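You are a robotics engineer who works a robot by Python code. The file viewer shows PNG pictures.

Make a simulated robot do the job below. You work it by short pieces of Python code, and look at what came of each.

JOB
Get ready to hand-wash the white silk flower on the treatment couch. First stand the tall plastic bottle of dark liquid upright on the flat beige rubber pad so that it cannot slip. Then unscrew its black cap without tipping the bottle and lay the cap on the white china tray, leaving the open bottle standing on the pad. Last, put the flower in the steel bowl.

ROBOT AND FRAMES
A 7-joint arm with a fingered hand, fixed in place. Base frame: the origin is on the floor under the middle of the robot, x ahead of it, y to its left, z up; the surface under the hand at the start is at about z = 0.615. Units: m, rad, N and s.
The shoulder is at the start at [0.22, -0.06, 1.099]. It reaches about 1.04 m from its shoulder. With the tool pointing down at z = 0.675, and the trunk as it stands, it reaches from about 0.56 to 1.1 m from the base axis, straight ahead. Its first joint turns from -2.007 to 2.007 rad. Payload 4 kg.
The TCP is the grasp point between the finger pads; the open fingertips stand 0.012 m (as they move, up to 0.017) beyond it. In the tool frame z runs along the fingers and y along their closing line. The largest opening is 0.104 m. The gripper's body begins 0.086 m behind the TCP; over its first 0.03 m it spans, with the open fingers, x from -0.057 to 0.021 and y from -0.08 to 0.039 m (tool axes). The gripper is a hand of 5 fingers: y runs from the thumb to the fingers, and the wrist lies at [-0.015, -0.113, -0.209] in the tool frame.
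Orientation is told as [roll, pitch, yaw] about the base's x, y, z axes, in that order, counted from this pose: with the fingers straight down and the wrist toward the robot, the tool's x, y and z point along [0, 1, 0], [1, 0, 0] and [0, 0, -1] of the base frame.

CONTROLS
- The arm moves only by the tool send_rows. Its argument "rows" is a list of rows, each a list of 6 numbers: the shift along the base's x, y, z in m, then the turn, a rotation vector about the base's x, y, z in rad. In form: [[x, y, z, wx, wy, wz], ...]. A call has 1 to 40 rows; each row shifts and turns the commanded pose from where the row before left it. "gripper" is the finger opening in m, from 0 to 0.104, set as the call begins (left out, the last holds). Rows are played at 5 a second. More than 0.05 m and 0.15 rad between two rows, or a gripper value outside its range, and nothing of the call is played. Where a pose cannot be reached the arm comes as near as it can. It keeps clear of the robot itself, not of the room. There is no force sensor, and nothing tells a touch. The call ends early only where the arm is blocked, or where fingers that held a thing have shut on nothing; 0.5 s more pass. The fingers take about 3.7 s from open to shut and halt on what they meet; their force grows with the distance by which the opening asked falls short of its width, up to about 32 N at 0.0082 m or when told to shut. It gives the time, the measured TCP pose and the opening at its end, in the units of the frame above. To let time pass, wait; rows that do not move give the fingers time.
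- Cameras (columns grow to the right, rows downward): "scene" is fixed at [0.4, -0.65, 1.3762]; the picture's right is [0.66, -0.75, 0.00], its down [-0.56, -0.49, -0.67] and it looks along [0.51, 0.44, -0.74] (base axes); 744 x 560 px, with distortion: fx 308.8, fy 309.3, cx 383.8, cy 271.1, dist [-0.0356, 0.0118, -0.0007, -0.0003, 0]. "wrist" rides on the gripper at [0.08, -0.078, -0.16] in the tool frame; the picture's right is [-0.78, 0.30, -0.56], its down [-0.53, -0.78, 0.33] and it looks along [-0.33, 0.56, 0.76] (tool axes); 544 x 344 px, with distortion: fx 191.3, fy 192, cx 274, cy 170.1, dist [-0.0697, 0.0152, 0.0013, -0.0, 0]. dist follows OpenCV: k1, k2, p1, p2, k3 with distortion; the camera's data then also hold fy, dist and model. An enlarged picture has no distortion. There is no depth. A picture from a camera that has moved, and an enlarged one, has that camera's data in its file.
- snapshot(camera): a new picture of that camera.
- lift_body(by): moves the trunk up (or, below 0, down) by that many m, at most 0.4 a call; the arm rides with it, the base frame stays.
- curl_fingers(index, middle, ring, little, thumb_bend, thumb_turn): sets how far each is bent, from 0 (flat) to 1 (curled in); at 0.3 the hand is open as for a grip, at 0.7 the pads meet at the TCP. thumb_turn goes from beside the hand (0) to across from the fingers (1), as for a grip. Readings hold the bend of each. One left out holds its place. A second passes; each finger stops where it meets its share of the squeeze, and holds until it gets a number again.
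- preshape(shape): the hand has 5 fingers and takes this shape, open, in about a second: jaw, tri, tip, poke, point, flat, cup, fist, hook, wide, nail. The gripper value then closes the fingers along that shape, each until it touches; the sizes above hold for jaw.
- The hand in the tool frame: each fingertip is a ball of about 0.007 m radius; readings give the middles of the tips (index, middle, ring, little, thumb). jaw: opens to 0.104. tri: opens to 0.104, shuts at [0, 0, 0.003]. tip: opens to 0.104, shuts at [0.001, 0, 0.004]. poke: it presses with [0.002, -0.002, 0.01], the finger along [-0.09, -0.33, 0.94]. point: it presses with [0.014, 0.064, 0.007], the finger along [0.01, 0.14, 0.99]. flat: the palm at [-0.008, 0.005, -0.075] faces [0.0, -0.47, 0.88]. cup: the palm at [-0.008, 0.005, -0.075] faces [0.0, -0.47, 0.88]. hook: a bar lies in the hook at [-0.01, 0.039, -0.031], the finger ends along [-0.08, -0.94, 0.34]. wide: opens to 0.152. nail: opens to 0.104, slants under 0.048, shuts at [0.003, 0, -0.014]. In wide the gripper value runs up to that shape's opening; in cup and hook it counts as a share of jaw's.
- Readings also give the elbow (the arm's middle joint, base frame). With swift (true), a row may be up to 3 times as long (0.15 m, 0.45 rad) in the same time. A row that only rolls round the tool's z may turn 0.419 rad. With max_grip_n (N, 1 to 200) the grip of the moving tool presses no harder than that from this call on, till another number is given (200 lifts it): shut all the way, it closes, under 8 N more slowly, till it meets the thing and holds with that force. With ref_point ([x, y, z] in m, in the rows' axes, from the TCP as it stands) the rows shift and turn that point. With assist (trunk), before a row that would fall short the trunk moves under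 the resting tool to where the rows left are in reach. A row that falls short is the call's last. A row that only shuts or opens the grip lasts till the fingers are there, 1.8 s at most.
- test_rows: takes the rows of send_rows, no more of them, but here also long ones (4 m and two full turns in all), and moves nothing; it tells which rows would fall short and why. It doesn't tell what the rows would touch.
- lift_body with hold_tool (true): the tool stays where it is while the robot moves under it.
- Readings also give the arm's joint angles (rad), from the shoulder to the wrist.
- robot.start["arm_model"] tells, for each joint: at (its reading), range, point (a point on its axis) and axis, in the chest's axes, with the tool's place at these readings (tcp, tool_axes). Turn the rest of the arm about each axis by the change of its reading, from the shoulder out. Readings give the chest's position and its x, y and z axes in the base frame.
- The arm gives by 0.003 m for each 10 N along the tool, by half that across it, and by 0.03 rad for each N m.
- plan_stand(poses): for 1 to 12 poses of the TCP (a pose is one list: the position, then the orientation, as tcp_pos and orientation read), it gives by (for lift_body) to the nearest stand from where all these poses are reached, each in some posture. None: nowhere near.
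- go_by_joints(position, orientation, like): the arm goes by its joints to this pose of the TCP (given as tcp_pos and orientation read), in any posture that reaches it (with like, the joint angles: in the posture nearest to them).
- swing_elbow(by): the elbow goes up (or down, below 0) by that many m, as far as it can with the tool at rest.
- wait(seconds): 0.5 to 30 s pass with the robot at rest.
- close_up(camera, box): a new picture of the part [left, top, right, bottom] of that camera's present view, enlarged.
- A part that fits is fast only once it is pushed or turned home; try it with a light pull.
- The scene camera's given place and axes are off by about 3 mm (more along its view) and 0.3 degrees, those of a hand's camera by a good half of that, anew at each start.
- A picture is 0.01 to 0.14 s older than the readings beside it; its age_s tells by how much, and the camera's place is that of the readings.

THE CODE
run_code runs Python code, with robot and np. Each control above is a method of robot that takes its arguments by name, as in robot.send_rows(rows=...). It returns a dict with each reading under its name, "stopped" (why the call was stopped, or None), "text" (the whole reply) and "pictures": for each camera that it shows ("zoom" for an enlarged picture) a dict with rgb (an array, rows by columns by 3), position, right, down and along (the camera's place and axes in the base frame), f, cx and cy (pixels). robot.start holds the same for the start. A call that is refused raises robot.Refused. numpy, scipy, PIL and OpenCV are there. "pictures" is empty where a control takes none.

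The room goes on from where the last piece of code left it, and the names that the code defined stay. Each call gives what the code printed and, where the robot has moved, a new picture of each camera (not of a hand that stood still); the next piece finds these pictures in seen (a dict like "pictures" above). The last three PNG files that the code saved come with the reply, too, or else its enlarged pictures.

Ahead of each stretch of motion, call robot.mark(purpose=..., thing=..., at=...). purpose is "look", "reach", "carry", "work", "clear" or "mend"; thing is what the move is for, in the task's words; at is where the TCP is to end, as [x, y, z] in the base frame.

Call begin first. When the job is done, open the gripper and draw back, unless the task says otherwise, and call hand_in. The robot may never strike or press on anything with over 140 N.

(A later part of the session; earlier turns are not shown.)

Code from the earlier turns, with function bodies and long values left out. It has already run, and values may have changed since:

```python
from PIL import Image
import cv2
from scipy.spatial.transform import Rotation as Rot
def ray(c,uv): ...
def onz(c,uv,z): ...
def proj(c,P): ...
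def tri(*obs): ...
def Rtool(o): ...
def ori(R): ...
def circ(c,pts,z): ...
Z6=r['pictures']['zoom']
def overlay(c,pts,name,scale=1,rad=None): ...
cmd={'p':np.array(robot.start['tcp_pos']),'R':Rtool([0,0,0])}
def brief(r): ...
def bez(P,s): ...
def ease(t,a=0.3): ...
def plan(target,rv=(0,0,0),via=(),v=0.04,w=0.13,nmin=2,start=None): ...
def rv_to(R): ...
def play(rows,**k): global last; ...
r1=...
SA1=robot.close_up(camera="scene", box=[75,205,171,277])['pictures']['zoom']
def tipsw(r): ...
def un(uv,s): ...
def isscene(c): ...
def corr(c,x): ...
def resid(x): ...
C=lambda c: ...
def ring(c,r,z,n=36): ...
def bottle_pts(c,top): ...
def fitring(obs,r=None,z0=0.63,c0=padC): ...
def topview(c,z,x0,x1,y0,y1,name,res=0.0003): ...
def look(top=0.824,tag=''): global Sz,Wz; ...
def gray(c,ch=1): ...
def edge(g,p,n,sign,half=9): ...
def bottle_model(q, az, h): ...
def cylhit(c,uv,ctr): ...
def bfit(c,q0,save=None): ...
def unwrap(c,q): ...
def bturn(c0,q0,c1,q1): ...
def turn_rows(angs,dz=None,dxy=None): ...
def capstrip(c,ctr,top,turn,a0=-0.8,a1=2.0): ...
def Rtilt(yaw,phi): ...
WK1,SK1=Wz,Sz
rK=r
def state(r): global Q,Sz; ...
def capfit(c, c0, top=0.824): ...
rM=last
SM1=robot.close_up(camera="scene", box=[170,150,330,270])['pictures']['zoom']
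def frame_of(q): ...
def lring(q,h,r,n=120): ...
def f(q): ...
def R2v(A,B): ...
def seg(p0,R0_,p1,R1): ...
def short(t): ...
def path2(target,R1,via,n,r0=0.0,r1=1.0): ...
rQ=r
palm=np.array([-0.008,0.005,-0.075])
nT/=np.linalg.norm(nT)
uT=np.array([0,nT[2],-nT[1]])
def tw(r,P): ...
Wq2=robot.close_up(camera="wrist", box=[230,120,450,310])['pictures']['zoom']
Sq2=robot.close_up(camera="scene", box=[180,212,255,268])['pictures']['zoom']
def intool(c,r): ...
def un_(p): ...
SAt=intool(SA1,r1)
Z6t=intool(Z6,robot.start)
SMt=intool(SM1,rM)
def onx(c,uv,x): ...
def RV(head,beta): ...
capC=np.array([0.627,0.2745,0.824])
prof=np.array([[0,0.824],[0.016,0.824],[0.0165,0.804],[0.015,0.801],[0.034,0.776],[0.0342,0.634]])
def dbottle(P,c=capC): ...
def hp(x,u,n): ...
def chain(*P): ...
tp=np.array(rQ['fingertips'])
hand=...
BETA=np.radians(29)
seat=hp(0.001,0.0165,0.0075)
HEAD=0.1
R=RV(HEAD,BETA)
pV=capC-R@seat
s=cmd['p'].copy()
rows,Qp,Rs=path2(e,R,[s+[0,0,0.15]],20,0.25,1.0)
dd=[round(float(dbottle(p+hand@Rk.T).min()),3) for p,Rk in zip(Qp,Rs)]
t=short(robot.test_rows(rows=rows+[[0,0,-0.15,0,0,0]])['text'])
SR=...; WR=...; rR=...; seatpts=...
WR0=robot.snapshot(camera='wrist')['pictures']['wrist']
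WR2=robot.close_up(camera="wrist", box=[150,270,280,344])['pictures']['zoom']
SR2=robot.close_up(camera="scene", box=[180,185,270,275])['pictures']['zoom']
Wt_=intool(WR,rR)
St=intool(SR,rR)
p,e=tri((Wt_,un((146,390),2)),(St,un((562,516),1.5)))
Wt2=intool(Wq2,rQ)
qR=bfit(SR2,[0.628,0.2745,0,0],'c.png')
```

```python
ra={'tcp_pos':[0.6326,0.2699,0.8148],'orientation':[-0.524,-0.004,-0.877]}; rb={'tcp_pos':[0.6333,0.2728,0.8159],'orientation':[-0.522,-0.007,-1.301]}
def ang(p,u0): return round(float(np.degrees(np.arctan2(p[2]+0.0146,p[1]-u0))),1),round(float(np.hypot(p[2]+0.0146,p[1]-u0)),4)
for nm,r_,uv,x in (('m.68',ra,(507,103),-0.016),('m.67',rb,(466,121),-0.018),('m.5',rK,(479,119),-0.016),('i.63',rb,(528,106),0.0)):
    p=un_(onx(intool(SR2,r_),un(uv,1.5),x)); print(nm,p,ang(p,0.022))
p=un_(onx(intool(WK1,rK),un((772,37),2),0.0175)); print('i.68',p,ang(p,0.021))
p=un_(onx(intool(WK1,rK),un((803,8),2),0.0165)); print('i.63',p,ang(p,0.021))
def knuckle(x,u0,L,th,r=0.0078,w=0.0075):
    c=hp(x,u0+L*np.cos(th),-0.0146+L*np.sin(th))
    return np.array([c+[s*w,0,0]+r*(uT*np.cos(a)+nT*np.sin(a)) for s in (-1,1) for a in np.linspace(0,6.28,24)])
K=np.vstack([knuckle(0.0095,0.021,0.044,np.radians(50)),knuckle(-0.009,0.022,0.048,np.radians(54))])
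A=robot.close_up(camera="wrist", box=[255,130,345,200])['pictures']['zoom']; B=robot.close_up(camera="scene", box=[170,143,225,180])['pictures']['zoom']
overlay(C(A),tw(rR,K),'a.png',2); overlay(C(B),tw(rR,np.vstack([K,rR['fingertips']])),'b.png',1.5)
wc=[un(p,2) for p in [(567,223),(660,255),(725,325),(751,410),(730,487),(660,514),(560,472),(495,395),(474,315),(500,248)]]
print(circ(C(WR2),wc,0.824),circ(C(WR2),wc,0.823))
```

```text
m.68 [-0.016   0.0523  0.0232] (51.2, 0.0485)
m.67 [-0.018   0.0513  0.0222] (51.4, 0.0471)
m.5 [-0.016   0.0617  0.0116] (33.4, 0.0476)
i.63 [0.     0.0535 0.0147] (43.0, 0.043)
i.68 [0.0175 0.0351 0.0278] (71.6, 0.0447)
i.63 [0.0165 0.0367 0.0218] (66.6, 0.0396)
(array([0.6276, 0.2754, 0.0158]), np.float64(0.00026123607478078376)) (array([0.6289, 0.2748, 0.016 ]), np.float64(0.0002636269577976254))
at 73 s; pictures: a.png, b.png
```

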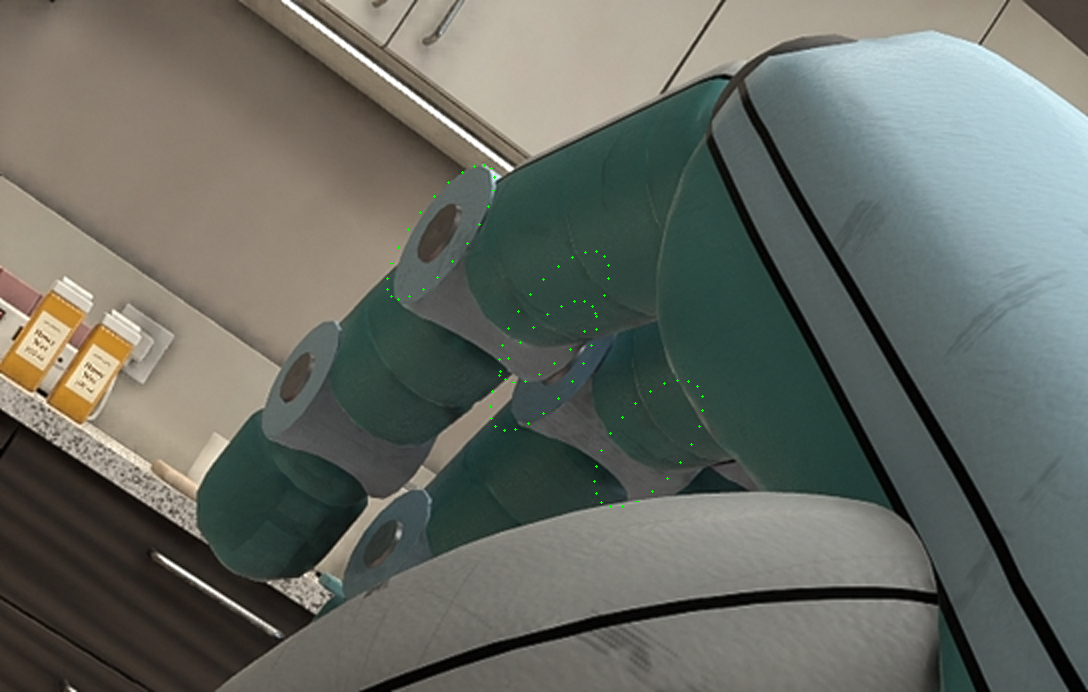

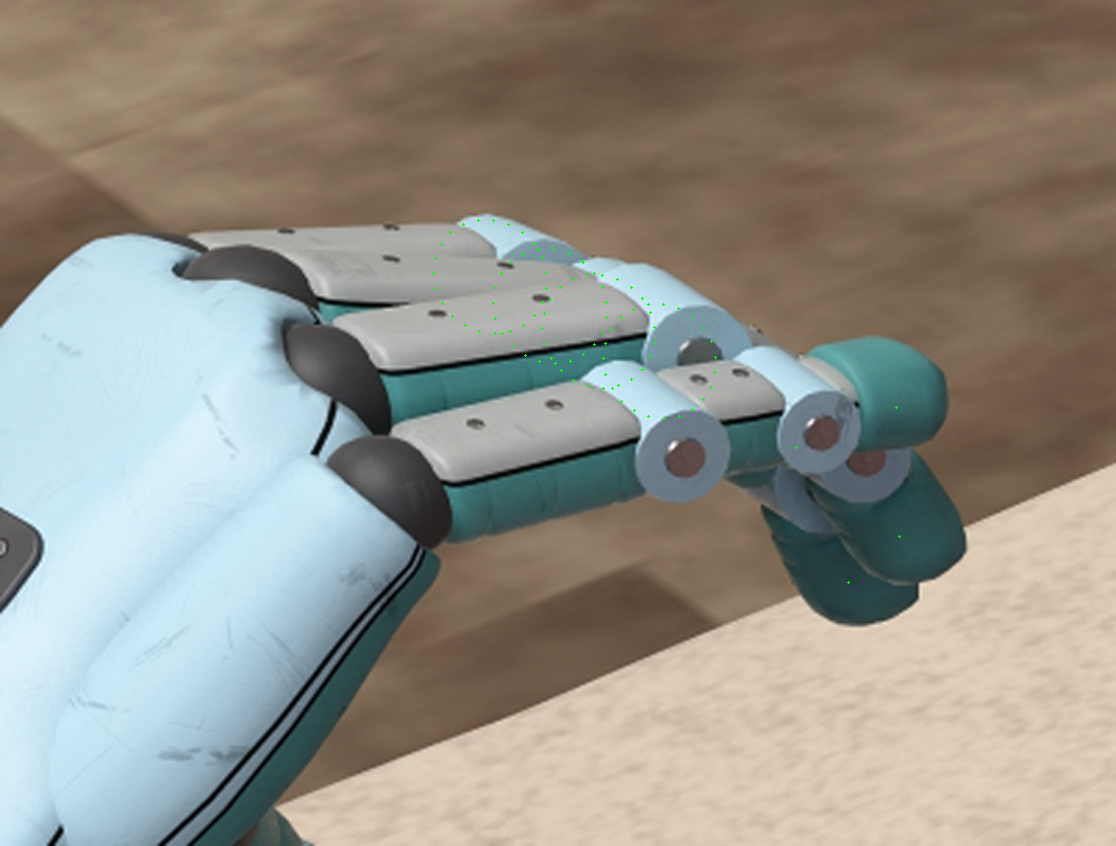

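```python
capC=np.array([0.6272,0.2755,0.824]); BETA=np.radians(28); seat=hp(0.0005,0.0235,0.007)
dT=nT*np.cos(BETA)-uT*np.sin(BETA); hT=uT*np.cos(BETA)+nT*np.sin(BETA)
def offs(r): return np.array(r['tcp_pos'])-cmd['p'], Rot.from_matrix(Rtool(r['orientation'])@cmd['R'].T).as_rotvec()
op,orv=offs(rR); R=RV(HEAD,BETA); pV=capC-R@seat
robot.mark(purpose="reach",thing="black cap",at=[float(v) for v in pV])
Rc=Rot.from_rotvec(-orv).as_matrix()@R
r=play(plan(pV+[0,0,0.012]-op,rv_to(Rc),via=[pV+[0,0,0.09]-op],v=0.018)); rS=r
print('seat',tw(r,seat),offs(r),'tips clear',dbottle(tipsw(r),capC))
def lookV(r):
    global Wz,Sz
    Wz=robot.close_up(camera="wrist", box=[215,125,365,255])['pictures']['zoom']
    Sz=robot.close_up(camera="scene", box=[180,185,270,275])['pictures']['zoom']
    overlay(C(Wz),tw(r,seatpts()),'b.png',2); overlay(C(Sz),tw(r,seatpts()),'c.png',1.5)
lookV(r)
```

```text
{'stopped': None, 't': 76.2, 'tcp_pos': [0.6635, 0.278, 0.7864], 'orientation': [-0.002, -0.981, 0.105], 'finger_gap': 0.1283, 'bend': [0.56, 0.68, 0.6, 0.44, 0.0, 0.18], 'fingertips': [[0.0053, 0.0254, 0.0041], [-0.011, 0.0103, 0.0041], [-0.0276, 0.0198, 0.0002], [-0.0431, 0.0416, -0.0121], [0.1022, -0.0532, -0.0689]], 'joint angles': [-1.67, 1.534, -0.668, 2.112, 1.216, -1.061, 0.6], 'elbow': [0.2049, 0.3646, 1.083]}
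cmd [0.6637 0.2801 0.7863] [ 0.0059 -0.9839  0.0991]
seat [[0.6281 0.2749 0.8372]] (array([-0.0002, -0.0021,  0.0001]), array([-0.0047,  0.0025, -0.0007])) tips clear [0.0336 0.0205 0.0334 0.0505 0.079 ]
at 76 s; pictures: scene, wrist, b.png, c.png
```

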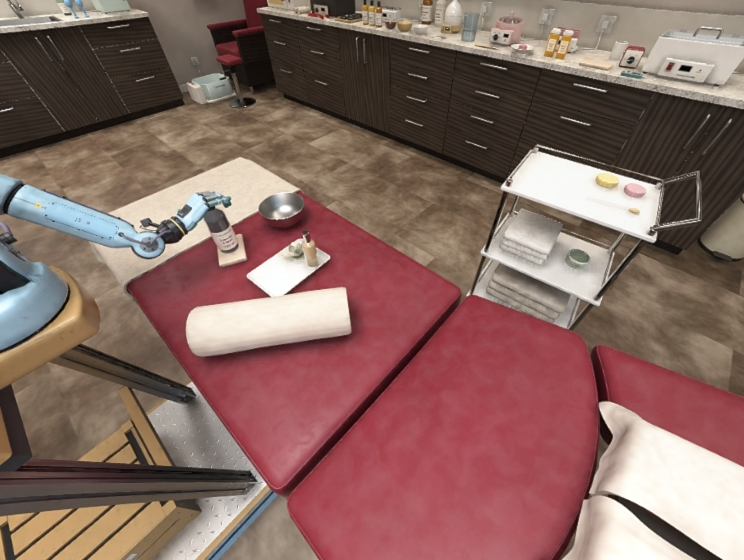

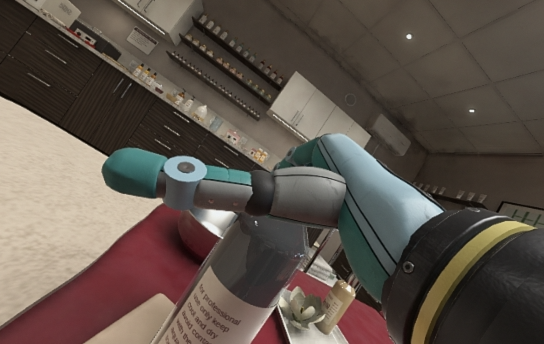

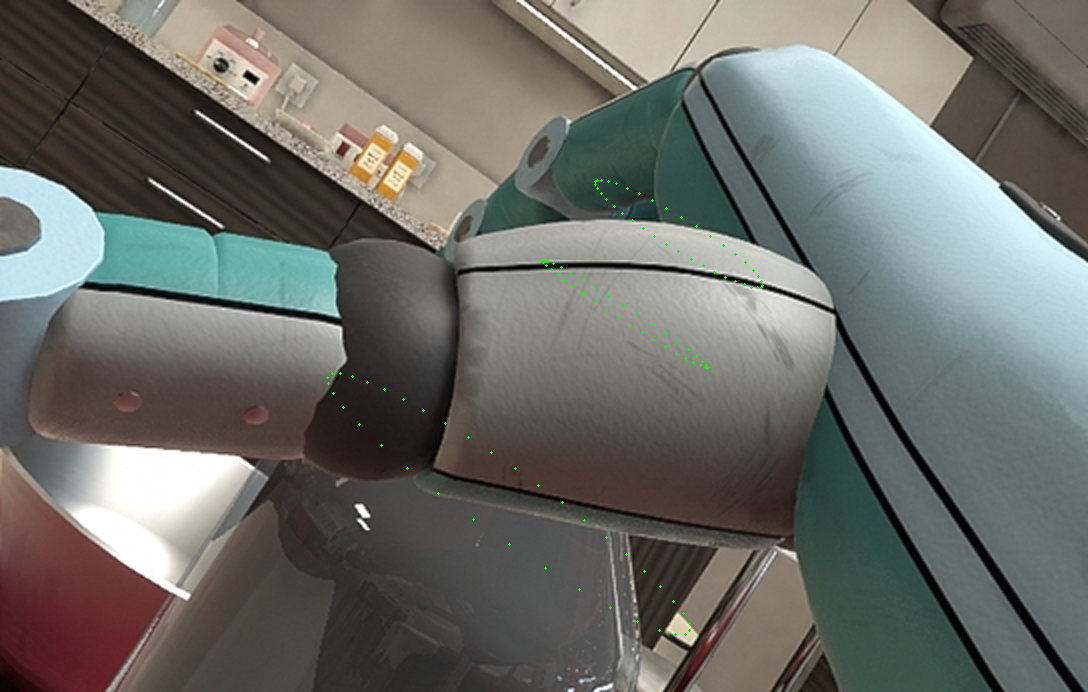

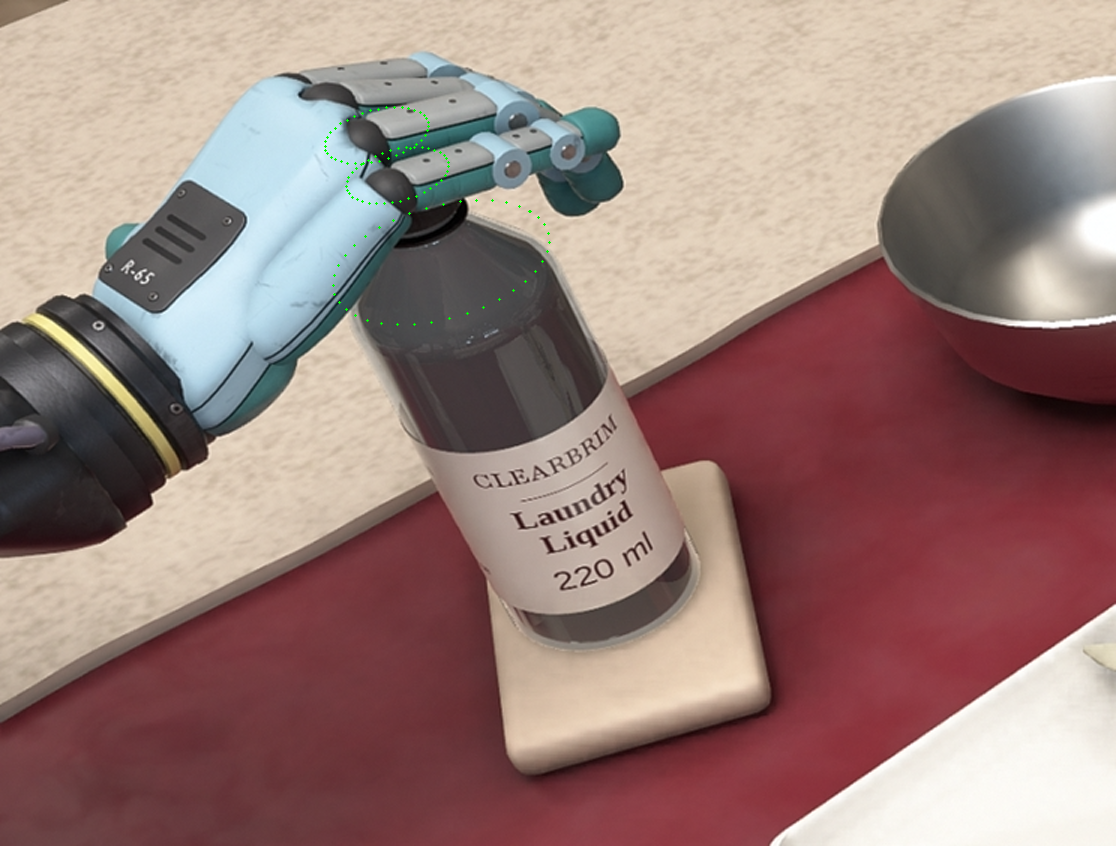

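```python
op,orv=offs(rS); SK1=Sz; qK=bfit(Sz,qR[0])[0]; Q=qK.copy(); lean0=qK[2:].copy(); print(qK)
def Cmat(R): z=R[:,2]; return 0.00015*np.eye(3)+0.00015*np.outer(z,z)
V=dict(xy=capC[:2].copy(),z=0.8372,head=0.1,beta=BETA,N=0.0,roll=0.0)
def vcmd(V):
    R=Rot.from_rotvec(V['roll']*np.array([np.cos(V['head']),np.sin(V['head']),0])).as_matrix()@RV(V['head'],V['beta']); p=np.r_[V['xy'],V['z']]-R@seat; F=np.array([0,0,V['N']])
    M=np.cross(R@seat,F)
    return p-Cmat(R)@F-op, Rot.from_rotvec(-0.03*M-orv).as_matrix()@R
def vrows(steps):
    p,R=cmd['p'],cmd['R']; rows=[]
    for st in steps:
        V.update(st); p2,R2=vcmd(V); rows.append(seg(p,R,p2,R2)); p,R=p2,R2
    return rows
def vgo(n,**k):
    a={key:np.array(V[key],float).copy() for key in k}
    return vrows([{key:a[key]+(np.array(k[key])-a[key])*ease((i+1)/n) for key in k} for i in range(n)])
def vstate(r):
    global Q,Sz
    dp,dr=offs(r); R=Rtool(r['orientation']); F=np.linalg.solve(Cmat(R),dp-op); M=(dr-orv)/0.03
    Fz=(dp-op)[2]/Cmat(R)[2,2]; Ms=M-np.cross(R@seat,[0,0,Fz])
    h=np.array([np.cos(V['head']),np.sin(V['head'])]); l=np.array([-h[1],h[0]])
    cop=np.array([-Ms[1],Ms[0]])/max(Fz,3)
    Sz=robot.close_up(camera="scene", box=[180,185,270,275])['pictures']['zoom']
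    q,e,n=bfit(Sz,Q); Q=q; t=bturn(SK1,qK,Sz,q)
    print('  seat',tw(r,seat)[0],'F',F.round(1),'Fz',round(Fz,1),'M seat',Ms.round(2),'cop fwd,left',round(cop@h,4),round(cop@l,4)); print('  foot',q[:2],'lean',q[2:]-lean0,e,n,'turn',t)
    return dict(F=Fz,T=Ms[2],cop=(cop@h,cop@l),lean=q[2:]-lean0,turn=t[0],seat=tw(r,seat)[0])
robot.mark(purpose="work",thing="black cap",at=[float(v) for v in pV])
r=play(vrows([dict(z=0.834),dict(z=0.830),dict(z=0.827),dict(z=0.8245),dict(z=0.8235,N=5),dict(z=0.823,N=12)])); s=vstate(r)
lookV(r)
```

```text
[ 0.6276  0.2763  0.     -0.0009]
{'stopped': None, 't': 78.0, 'tcp_pos': [0.6633, 0.28, 0.7741], 'orientation': [0.015, -0.985, 0.092], 'finger_gap': 0.1269, 'bend': [0.58, 0.69, 0.6, 0.44, 0.0, 0.18], 'fingertips': [[0.007, 0.0225, 0.0027], [-0.0108, 0.0089, 0.0034], [-0.0276, 0.0198, 0.0002], [-0.0424, 0.042, -0.0126], [0.1022, -0.0532, -0.0689]], 'joint angles': [-1.67, 1.566, -0.66, 2.079, 1.246, -1.058, 0.599], 'elbow': [0.2009, 0.3617, 1.0717]}
cmd [0.6635 0.2807 0.7697] [ 0.0077 -0.9949  0.0943]
  seat [0.6278 0.2764 0.8247] F [ 6.   9.9 24.4] Fz 21.9 M seat [ 0.34 -0.52  0.15] cop fwd,left 0.0251 0.013
  foot [0.6275 0.2763] lean [-0.0001  0.    ] 0.33 96 turn (0.0, 1.0)
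at 78 s; pictures: scene, wrist, b.png, c.png
```

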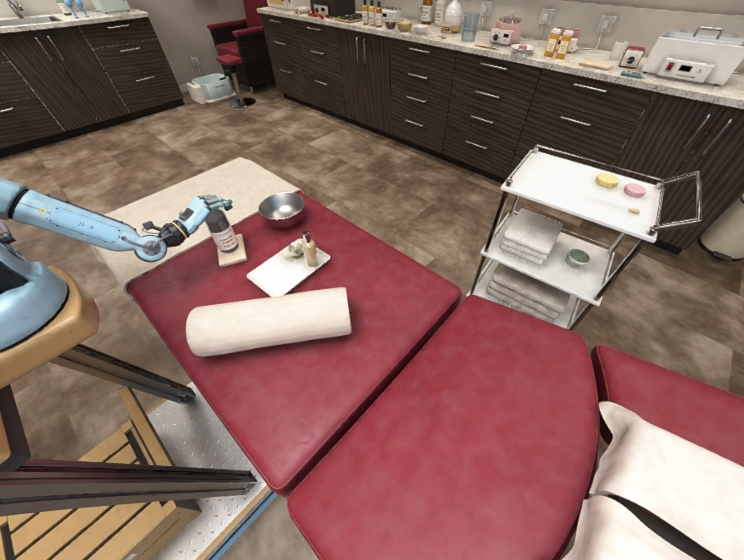

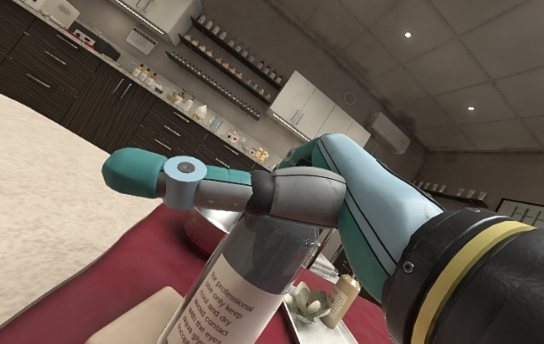

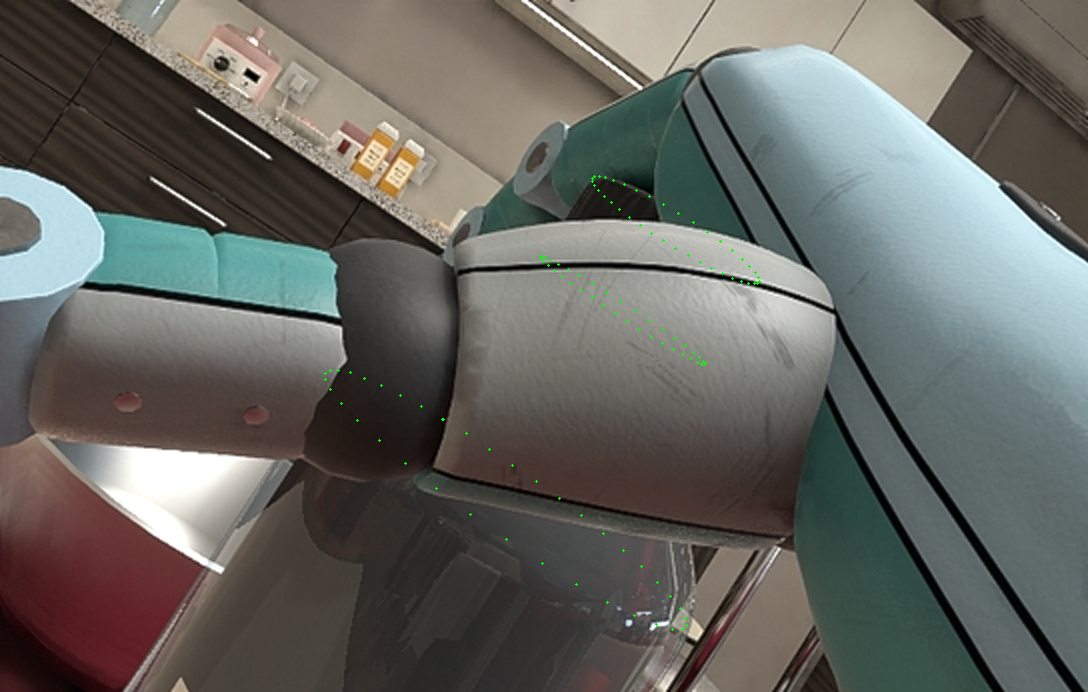

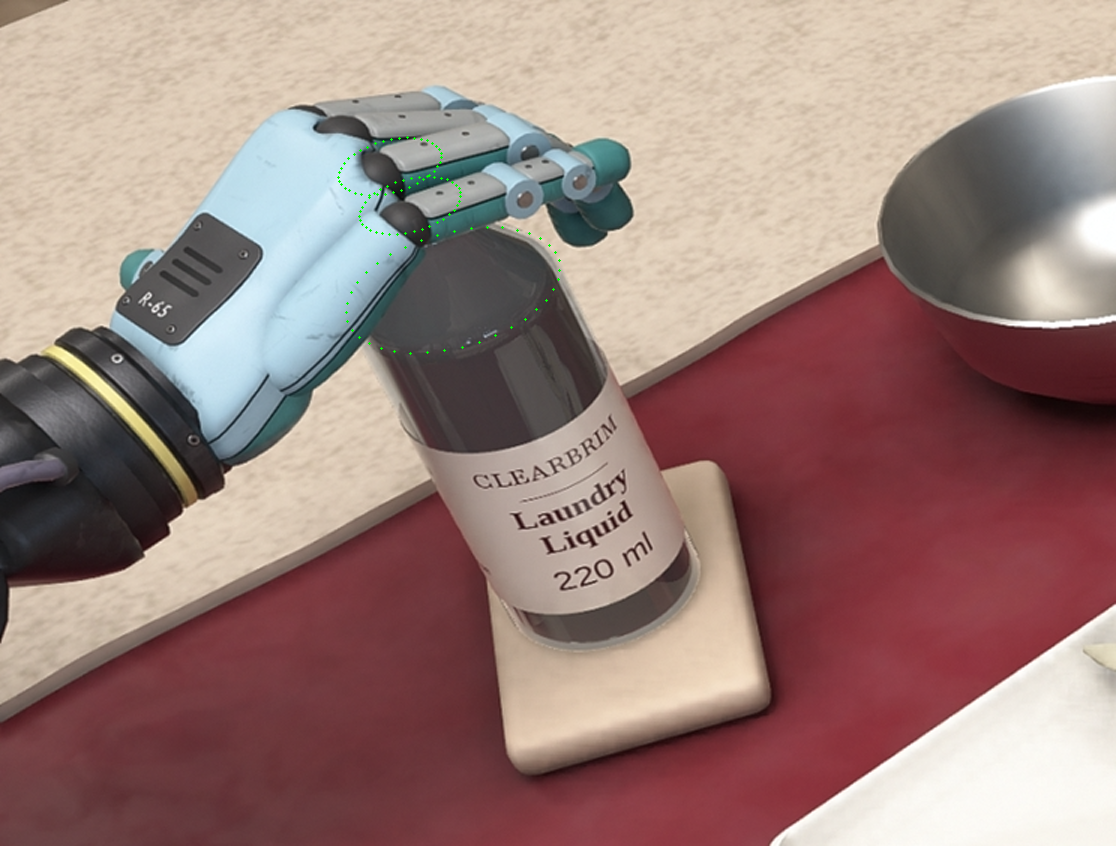

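```python
robot.mark(purpose="work",thing="black cap",at=[float(v) for v in pV])
r=play(vgo(4,N=38,beta=BETA+0.03,z=0.8228)); s=vstate(r)
def lookV(r):
    global Wz
    Wz=robot.close_up(camera="wrist", box=[275,135,345,185])['pictures']['zoom']
    g=dict(Wz); g['rgb']=(255*(Wz['rgb']/255.)**0.65).astype(np.uint8)
    overlay(C(g),tw(r,seatpts()[:40]),'b.png',2); overlay(C(Sz),tw(r,seatpts()),'c.png',1.5)
lookV(r); ribs=[(Wz,r,s)]
```

```text
{'stopped': None, 't': 79.5, 'tcp_pos': [0.6669, 0.2791, 0.7745], 'orientation': [0.016, -1.045, 0.089], 'finger_gap': 0.13, 'bend': [0.52, 0.65, 0.6, 0.44, 0.0, 0.18], 'fingertips': [[0.0081, 0.0286, 0.0056], [-0.0093, 0.0108, 0.0064], [-0.0276, 0.0198, 0.0002], [-0.0424, 0.042, -0.0126], [0.1022, -0.0532, -0.0689]], 'joint angles': [-1.67, 1.602, -0.66, 2.049, 1.302, -1.098, 0.583], 'elbow': [0.2016, 0.3605, 1.0547]}
cmd [0.6667 0.281  0.7656] [ 0.0077 -1.0543  0.0941]
  seat [0.6284 0.2752 0.8229] F [14.   2.3 51.5] Fz 46.6 M seat [ 0.44 -1.56  0.09] cop fwd,left 0.0342 0.0061
  foot [0.6274 0.2762] lean [-0.0002  0.0001] 0.33 96 turn (0.0, 1.0)
at 79 s; pictures: scene, wrist, b.png, c.png
```

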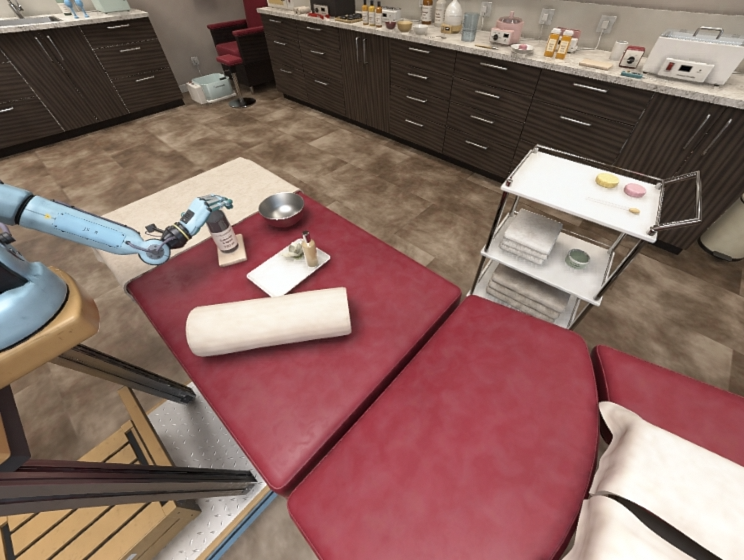

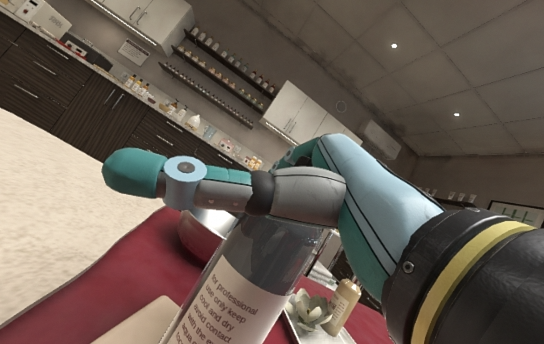

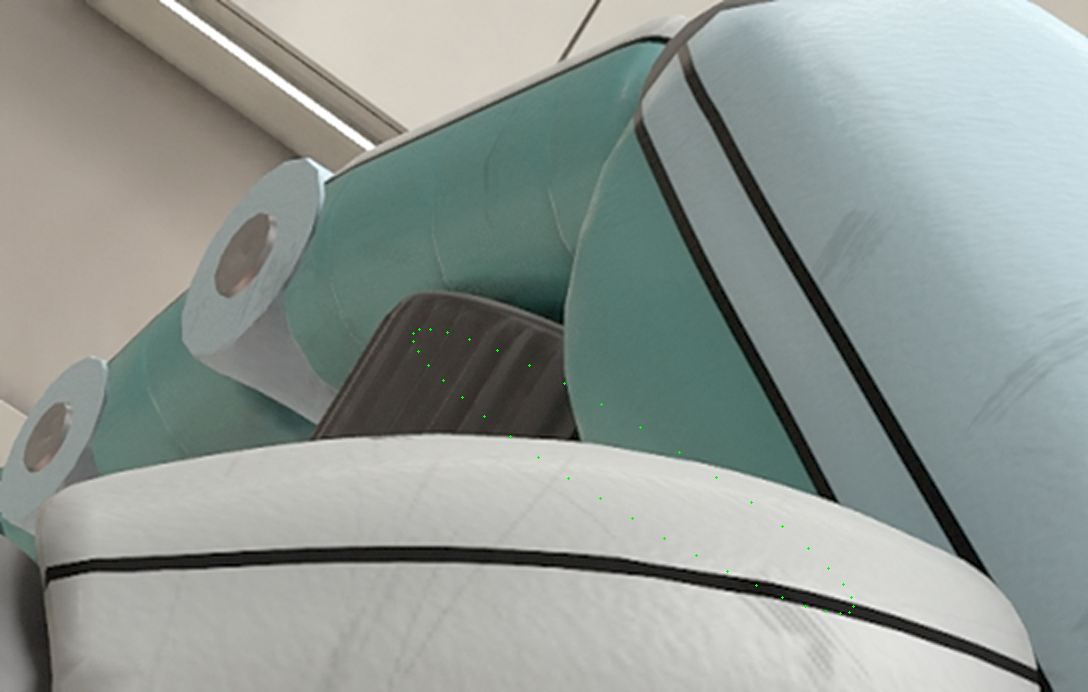

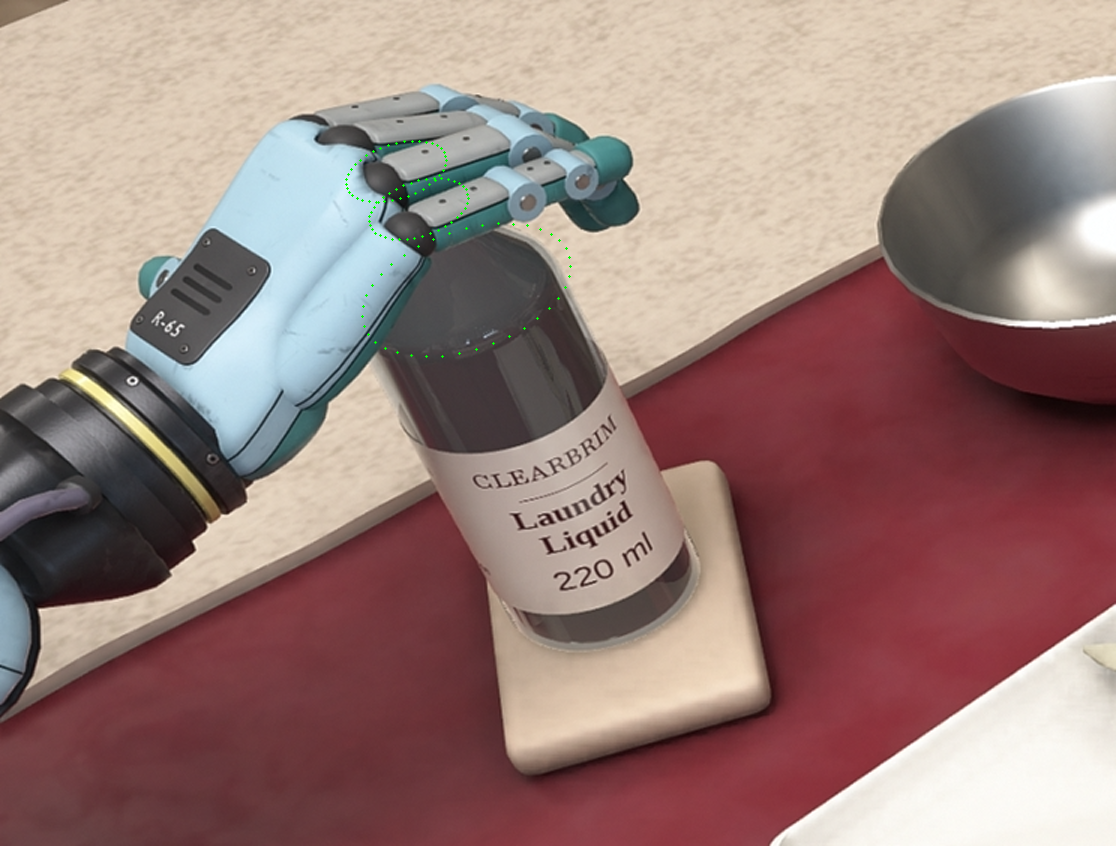

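```python
robot.mark(purpose="work",thing="black cap",at=[float(v) for v in pV])
r=play(vgo(3,N=56,z=0.8218,xy=V['xy']+[-0.0005,0.0003])); s=vstate(r); lookV(r); ribs=[(Wz,r,s)]
if np.linalg.norm(s['lean'])<0.002 and r['stopped'] is None:
    r=play(vgo(3,head=V['head']+0.15)); s=vstate(r); lookV(r); ribs.append((Wz,r,s))
def ribshow(L):
    Image.fromarray(np.vstack([cv2.resize(np.clip(w['rgb'][135:235,140:310].astype(float)*3,0,255).astype(np.uint8),None,fx=4,fy=4,interpolation=cv2.INTER_CUBIC) for w,_,_ in L])).save('a.png')
ribshow(ribs)
```

```text
{'stopped': None, 't': 80.7, 'tcp_pos': [0.6676, 0.2805, 0.774], 'orientation': [0.018, -1.062, 0.092], 'finger_gap': 0.1309, 'bend': [0.51, 0.65, 0.6, 0.44, 0.0, 0.18], 'fingertips': [[0.0075, 0.03, 0.0053], [-0.0111, 0.0111, 0.0067], [-0.0276, 0.0198, 0.0002], [-0.0424, 0.042, -0.0126], [0.1022, -0.0532, -0.0689]], 'joint angles': [-1.67, 1.611, -0.658, 2.037, 1.318, -1.108, 0.576], 'elbow': [0.2033, 0.3609, 1.0495]}
cmd [0.6675 0.2814 0.7612] [ 0.0074 -1.0742  0.0943]
  seat [0.6283 0.2763 0.8217] F [19.   9.4 75.4] Fz 68.6 M seat [ 0.57 -2.36  0.26] cop fwd,left 0.035 0.0049
  foot [0.6273 0.2761] lean [0.     0.0001] 0.33 95 turn (0.0, 1.0)
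{'stopped': None, 't': 82.0, 'tcp_pos': [0.6654, 0.2845, 0.7731], 'orientation': [0.017, -1.054, 0.234], 'finger_gap': 0.1312, 'bend': [0.51, 0.67, 0.6, 0.44, 0.0, 0.18], 'fingertips': [[0.0075, 0.03, 0.0053], [-0.0107, 0.0089, 0.0054], [-0.0276, 0.0198, 0.0002], [-0.0424, 0.042, -0.0126], [0.1022, -0.0532, -0.0689]], 'joint angles': [-1.679, 1.662, -0.693, 2.084, 1.164, -1.171, 0.75], 'elbow': [0.2016, 0.3615, 1.0345]}
cmd [0.6665 0.2874 0.7612] [ 0.0064 -1.0748  0.2452]
  seat [0.6274 0.275  0.8211] F [13.1 -1.  67.7] Fz 63.4 M seat [ 0.76 -1.77 -0.04] cop fwd,left 0.0301 0.0047
  foot [0.6271 0.2763] lean [-0.0004  0.0005] 0.34 95 turn (0.0, 0.99)
at 82 s; pictures: scene, wrist, b.png, c.png, a.png
```

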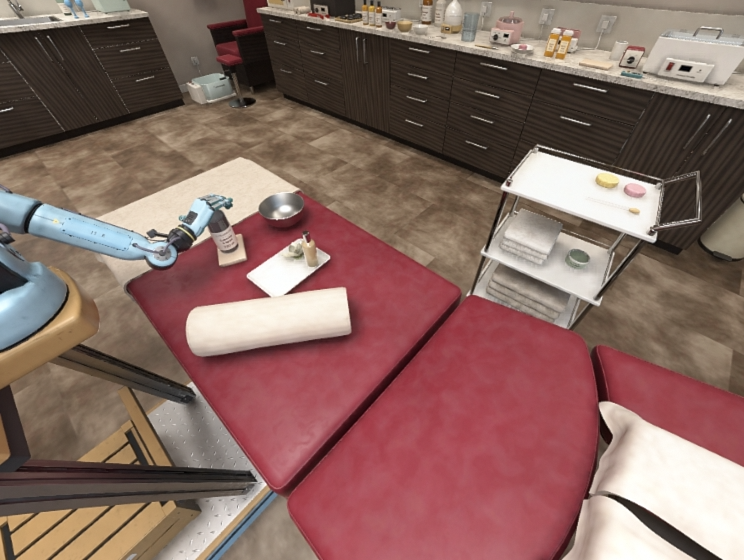

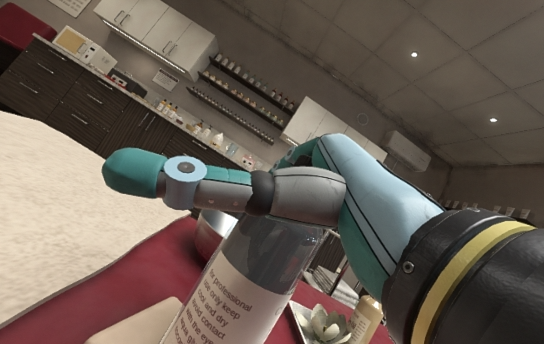

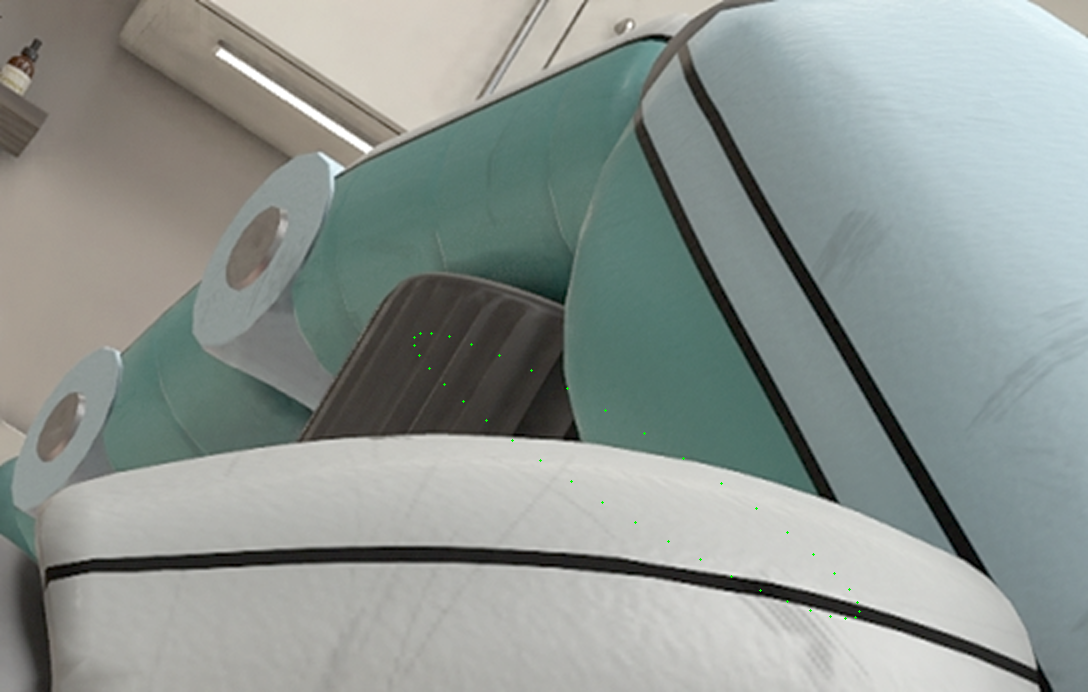

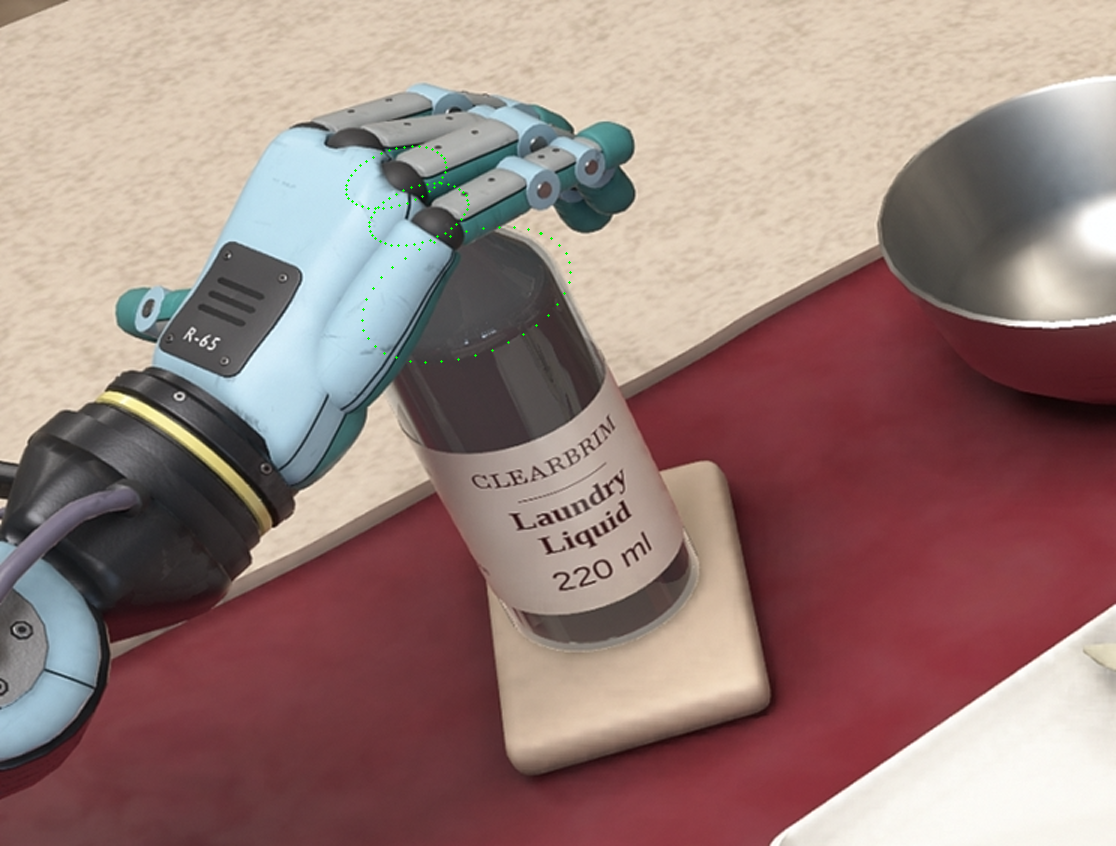

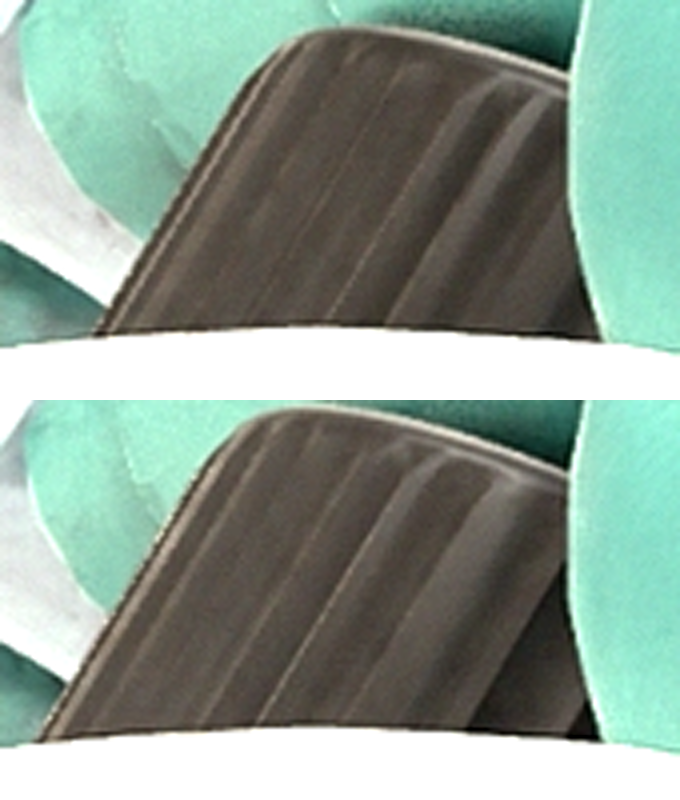

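```python
robot.mark(purpose="work",thing="black cap",at=[0.661,0.296,0.773])
for k in range(2):
    r=play(vgo(2,head=V['head']+0.11)); s=vstate(r); lookV(r); ribs.append((Wz,r,s))
    if np.linalg.norm(s['lean'])>0.003 or r['stopped'] is not None: break
def ribstrips(L,a0=1.0,a1=3.2):
    out=[]
    for w,r_,s_ in L:
        az=np.arange(a0,a1,0.002); hs=np.arange(-0.002,0.013,0.0001); A,H=np.meshgrid(az+s_['turn'],hs); c=capC[:2]+s_['lean']+s_.get('dfoot',0)
        P=np.stack([c[0]+0.0158*np.cos(A.ravel()),c[1]+0.0158*np.sin(A.ravel()),0.824-H.ravel()],1)
        uv=proj(C(w),P).reshape(*A.shape,2).astype(np.float32)
        out.append(np.clip(cv2.remap(np.ascontiguousarray(w['rgb']),uv[...,0],uv[...,1],cv2.INTER_CUBIC).astype(float)*3.5,0,255).astype(np.uint8))
    Image.fromarray(np.vstack(out)).save('b.png')
ribshow(ribs[-3:]); ribstrips(ribs,0.6,2.8)
```

```text
{'stopped': None, 't': 83.0, 'tcp_pos': [0.6644, 0.2892, 0.7745], 'orientation': [0.026, -1.053, 0.336], 'finger_gap': 0.1313, 'bend': [0.51, 0.68, 0.6, 0.45, 0.0, 0.18], 'fingertips': [[0.0067, 0.0306, 0.0056], [-0.0111, 0.0081, 0.0048], [-0.0276, 0.0198, 0.0002], [-0.0424, 0.042, -0.0126], [0.1022, -0.0533, -0.0686]], 'joint angles': [-1.686, 1.709, -0.728, 2.11, 1.066, -1.227, 0.876], 'elbow': [0.1967, 0.3563, 1.0104]}
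cmd [0.6652 0.2917 0.7612] [ 0.0055 -1.0752  0.3559]
  seat [0.6278 0.2754 0.8226] F [15.5  4.2 76.3] Fz 70.8 M seat [ 1.19 -1.86 -0.04] cop fwd,left 0.0305 0.0065
  foot [0.6272 0.2766] lean [-0.0004  0.0009] 0.35 95 turn (0.02, 0.99)
{'stopped': None, 't': 84.1, 'tcp_pos': [0.6645, 0.2916, 0.7729], 'orientation': [0.024, -1.055, 0.448], 'finger_gap': 0.132, 'bend': [0.5, 0.69, 0.6, 0.45, 0.0, 0.18], 'fingertips': [[0.0065, 0.0318, 0.0051], [-0.0119, 0.0074, 0.0064], [-0.0276, 0.0198, 0.0002], [-0.0424, 0.042, -0.0126], [0.1022, -0.0533, -0.0695]], 'joint angles': [-1.679, 1.759, -0.757, 2.122, 0.99, -1.309, 0.979], 'elbow': [0.2038, 0.3508, 0.9906]}
cmd [0.6634 0.2959 0.7612] [ 0.0046 -1.0756  0.4668]
  seat [0.6296 0.2738 0.8209] F [22.9 -7.2 68.2] Fz 62.3 M seat [ 1.24 -1.5  -0.04] cop fwd,left 0.0305 0.0068
  foot [0.6274 0.2772] lean [-0.0015  0.0011] 0.22 93 turn (0.045, 0.99)
at 84 s; pictures: scene, wrist, c.png, a.png, b.png
```

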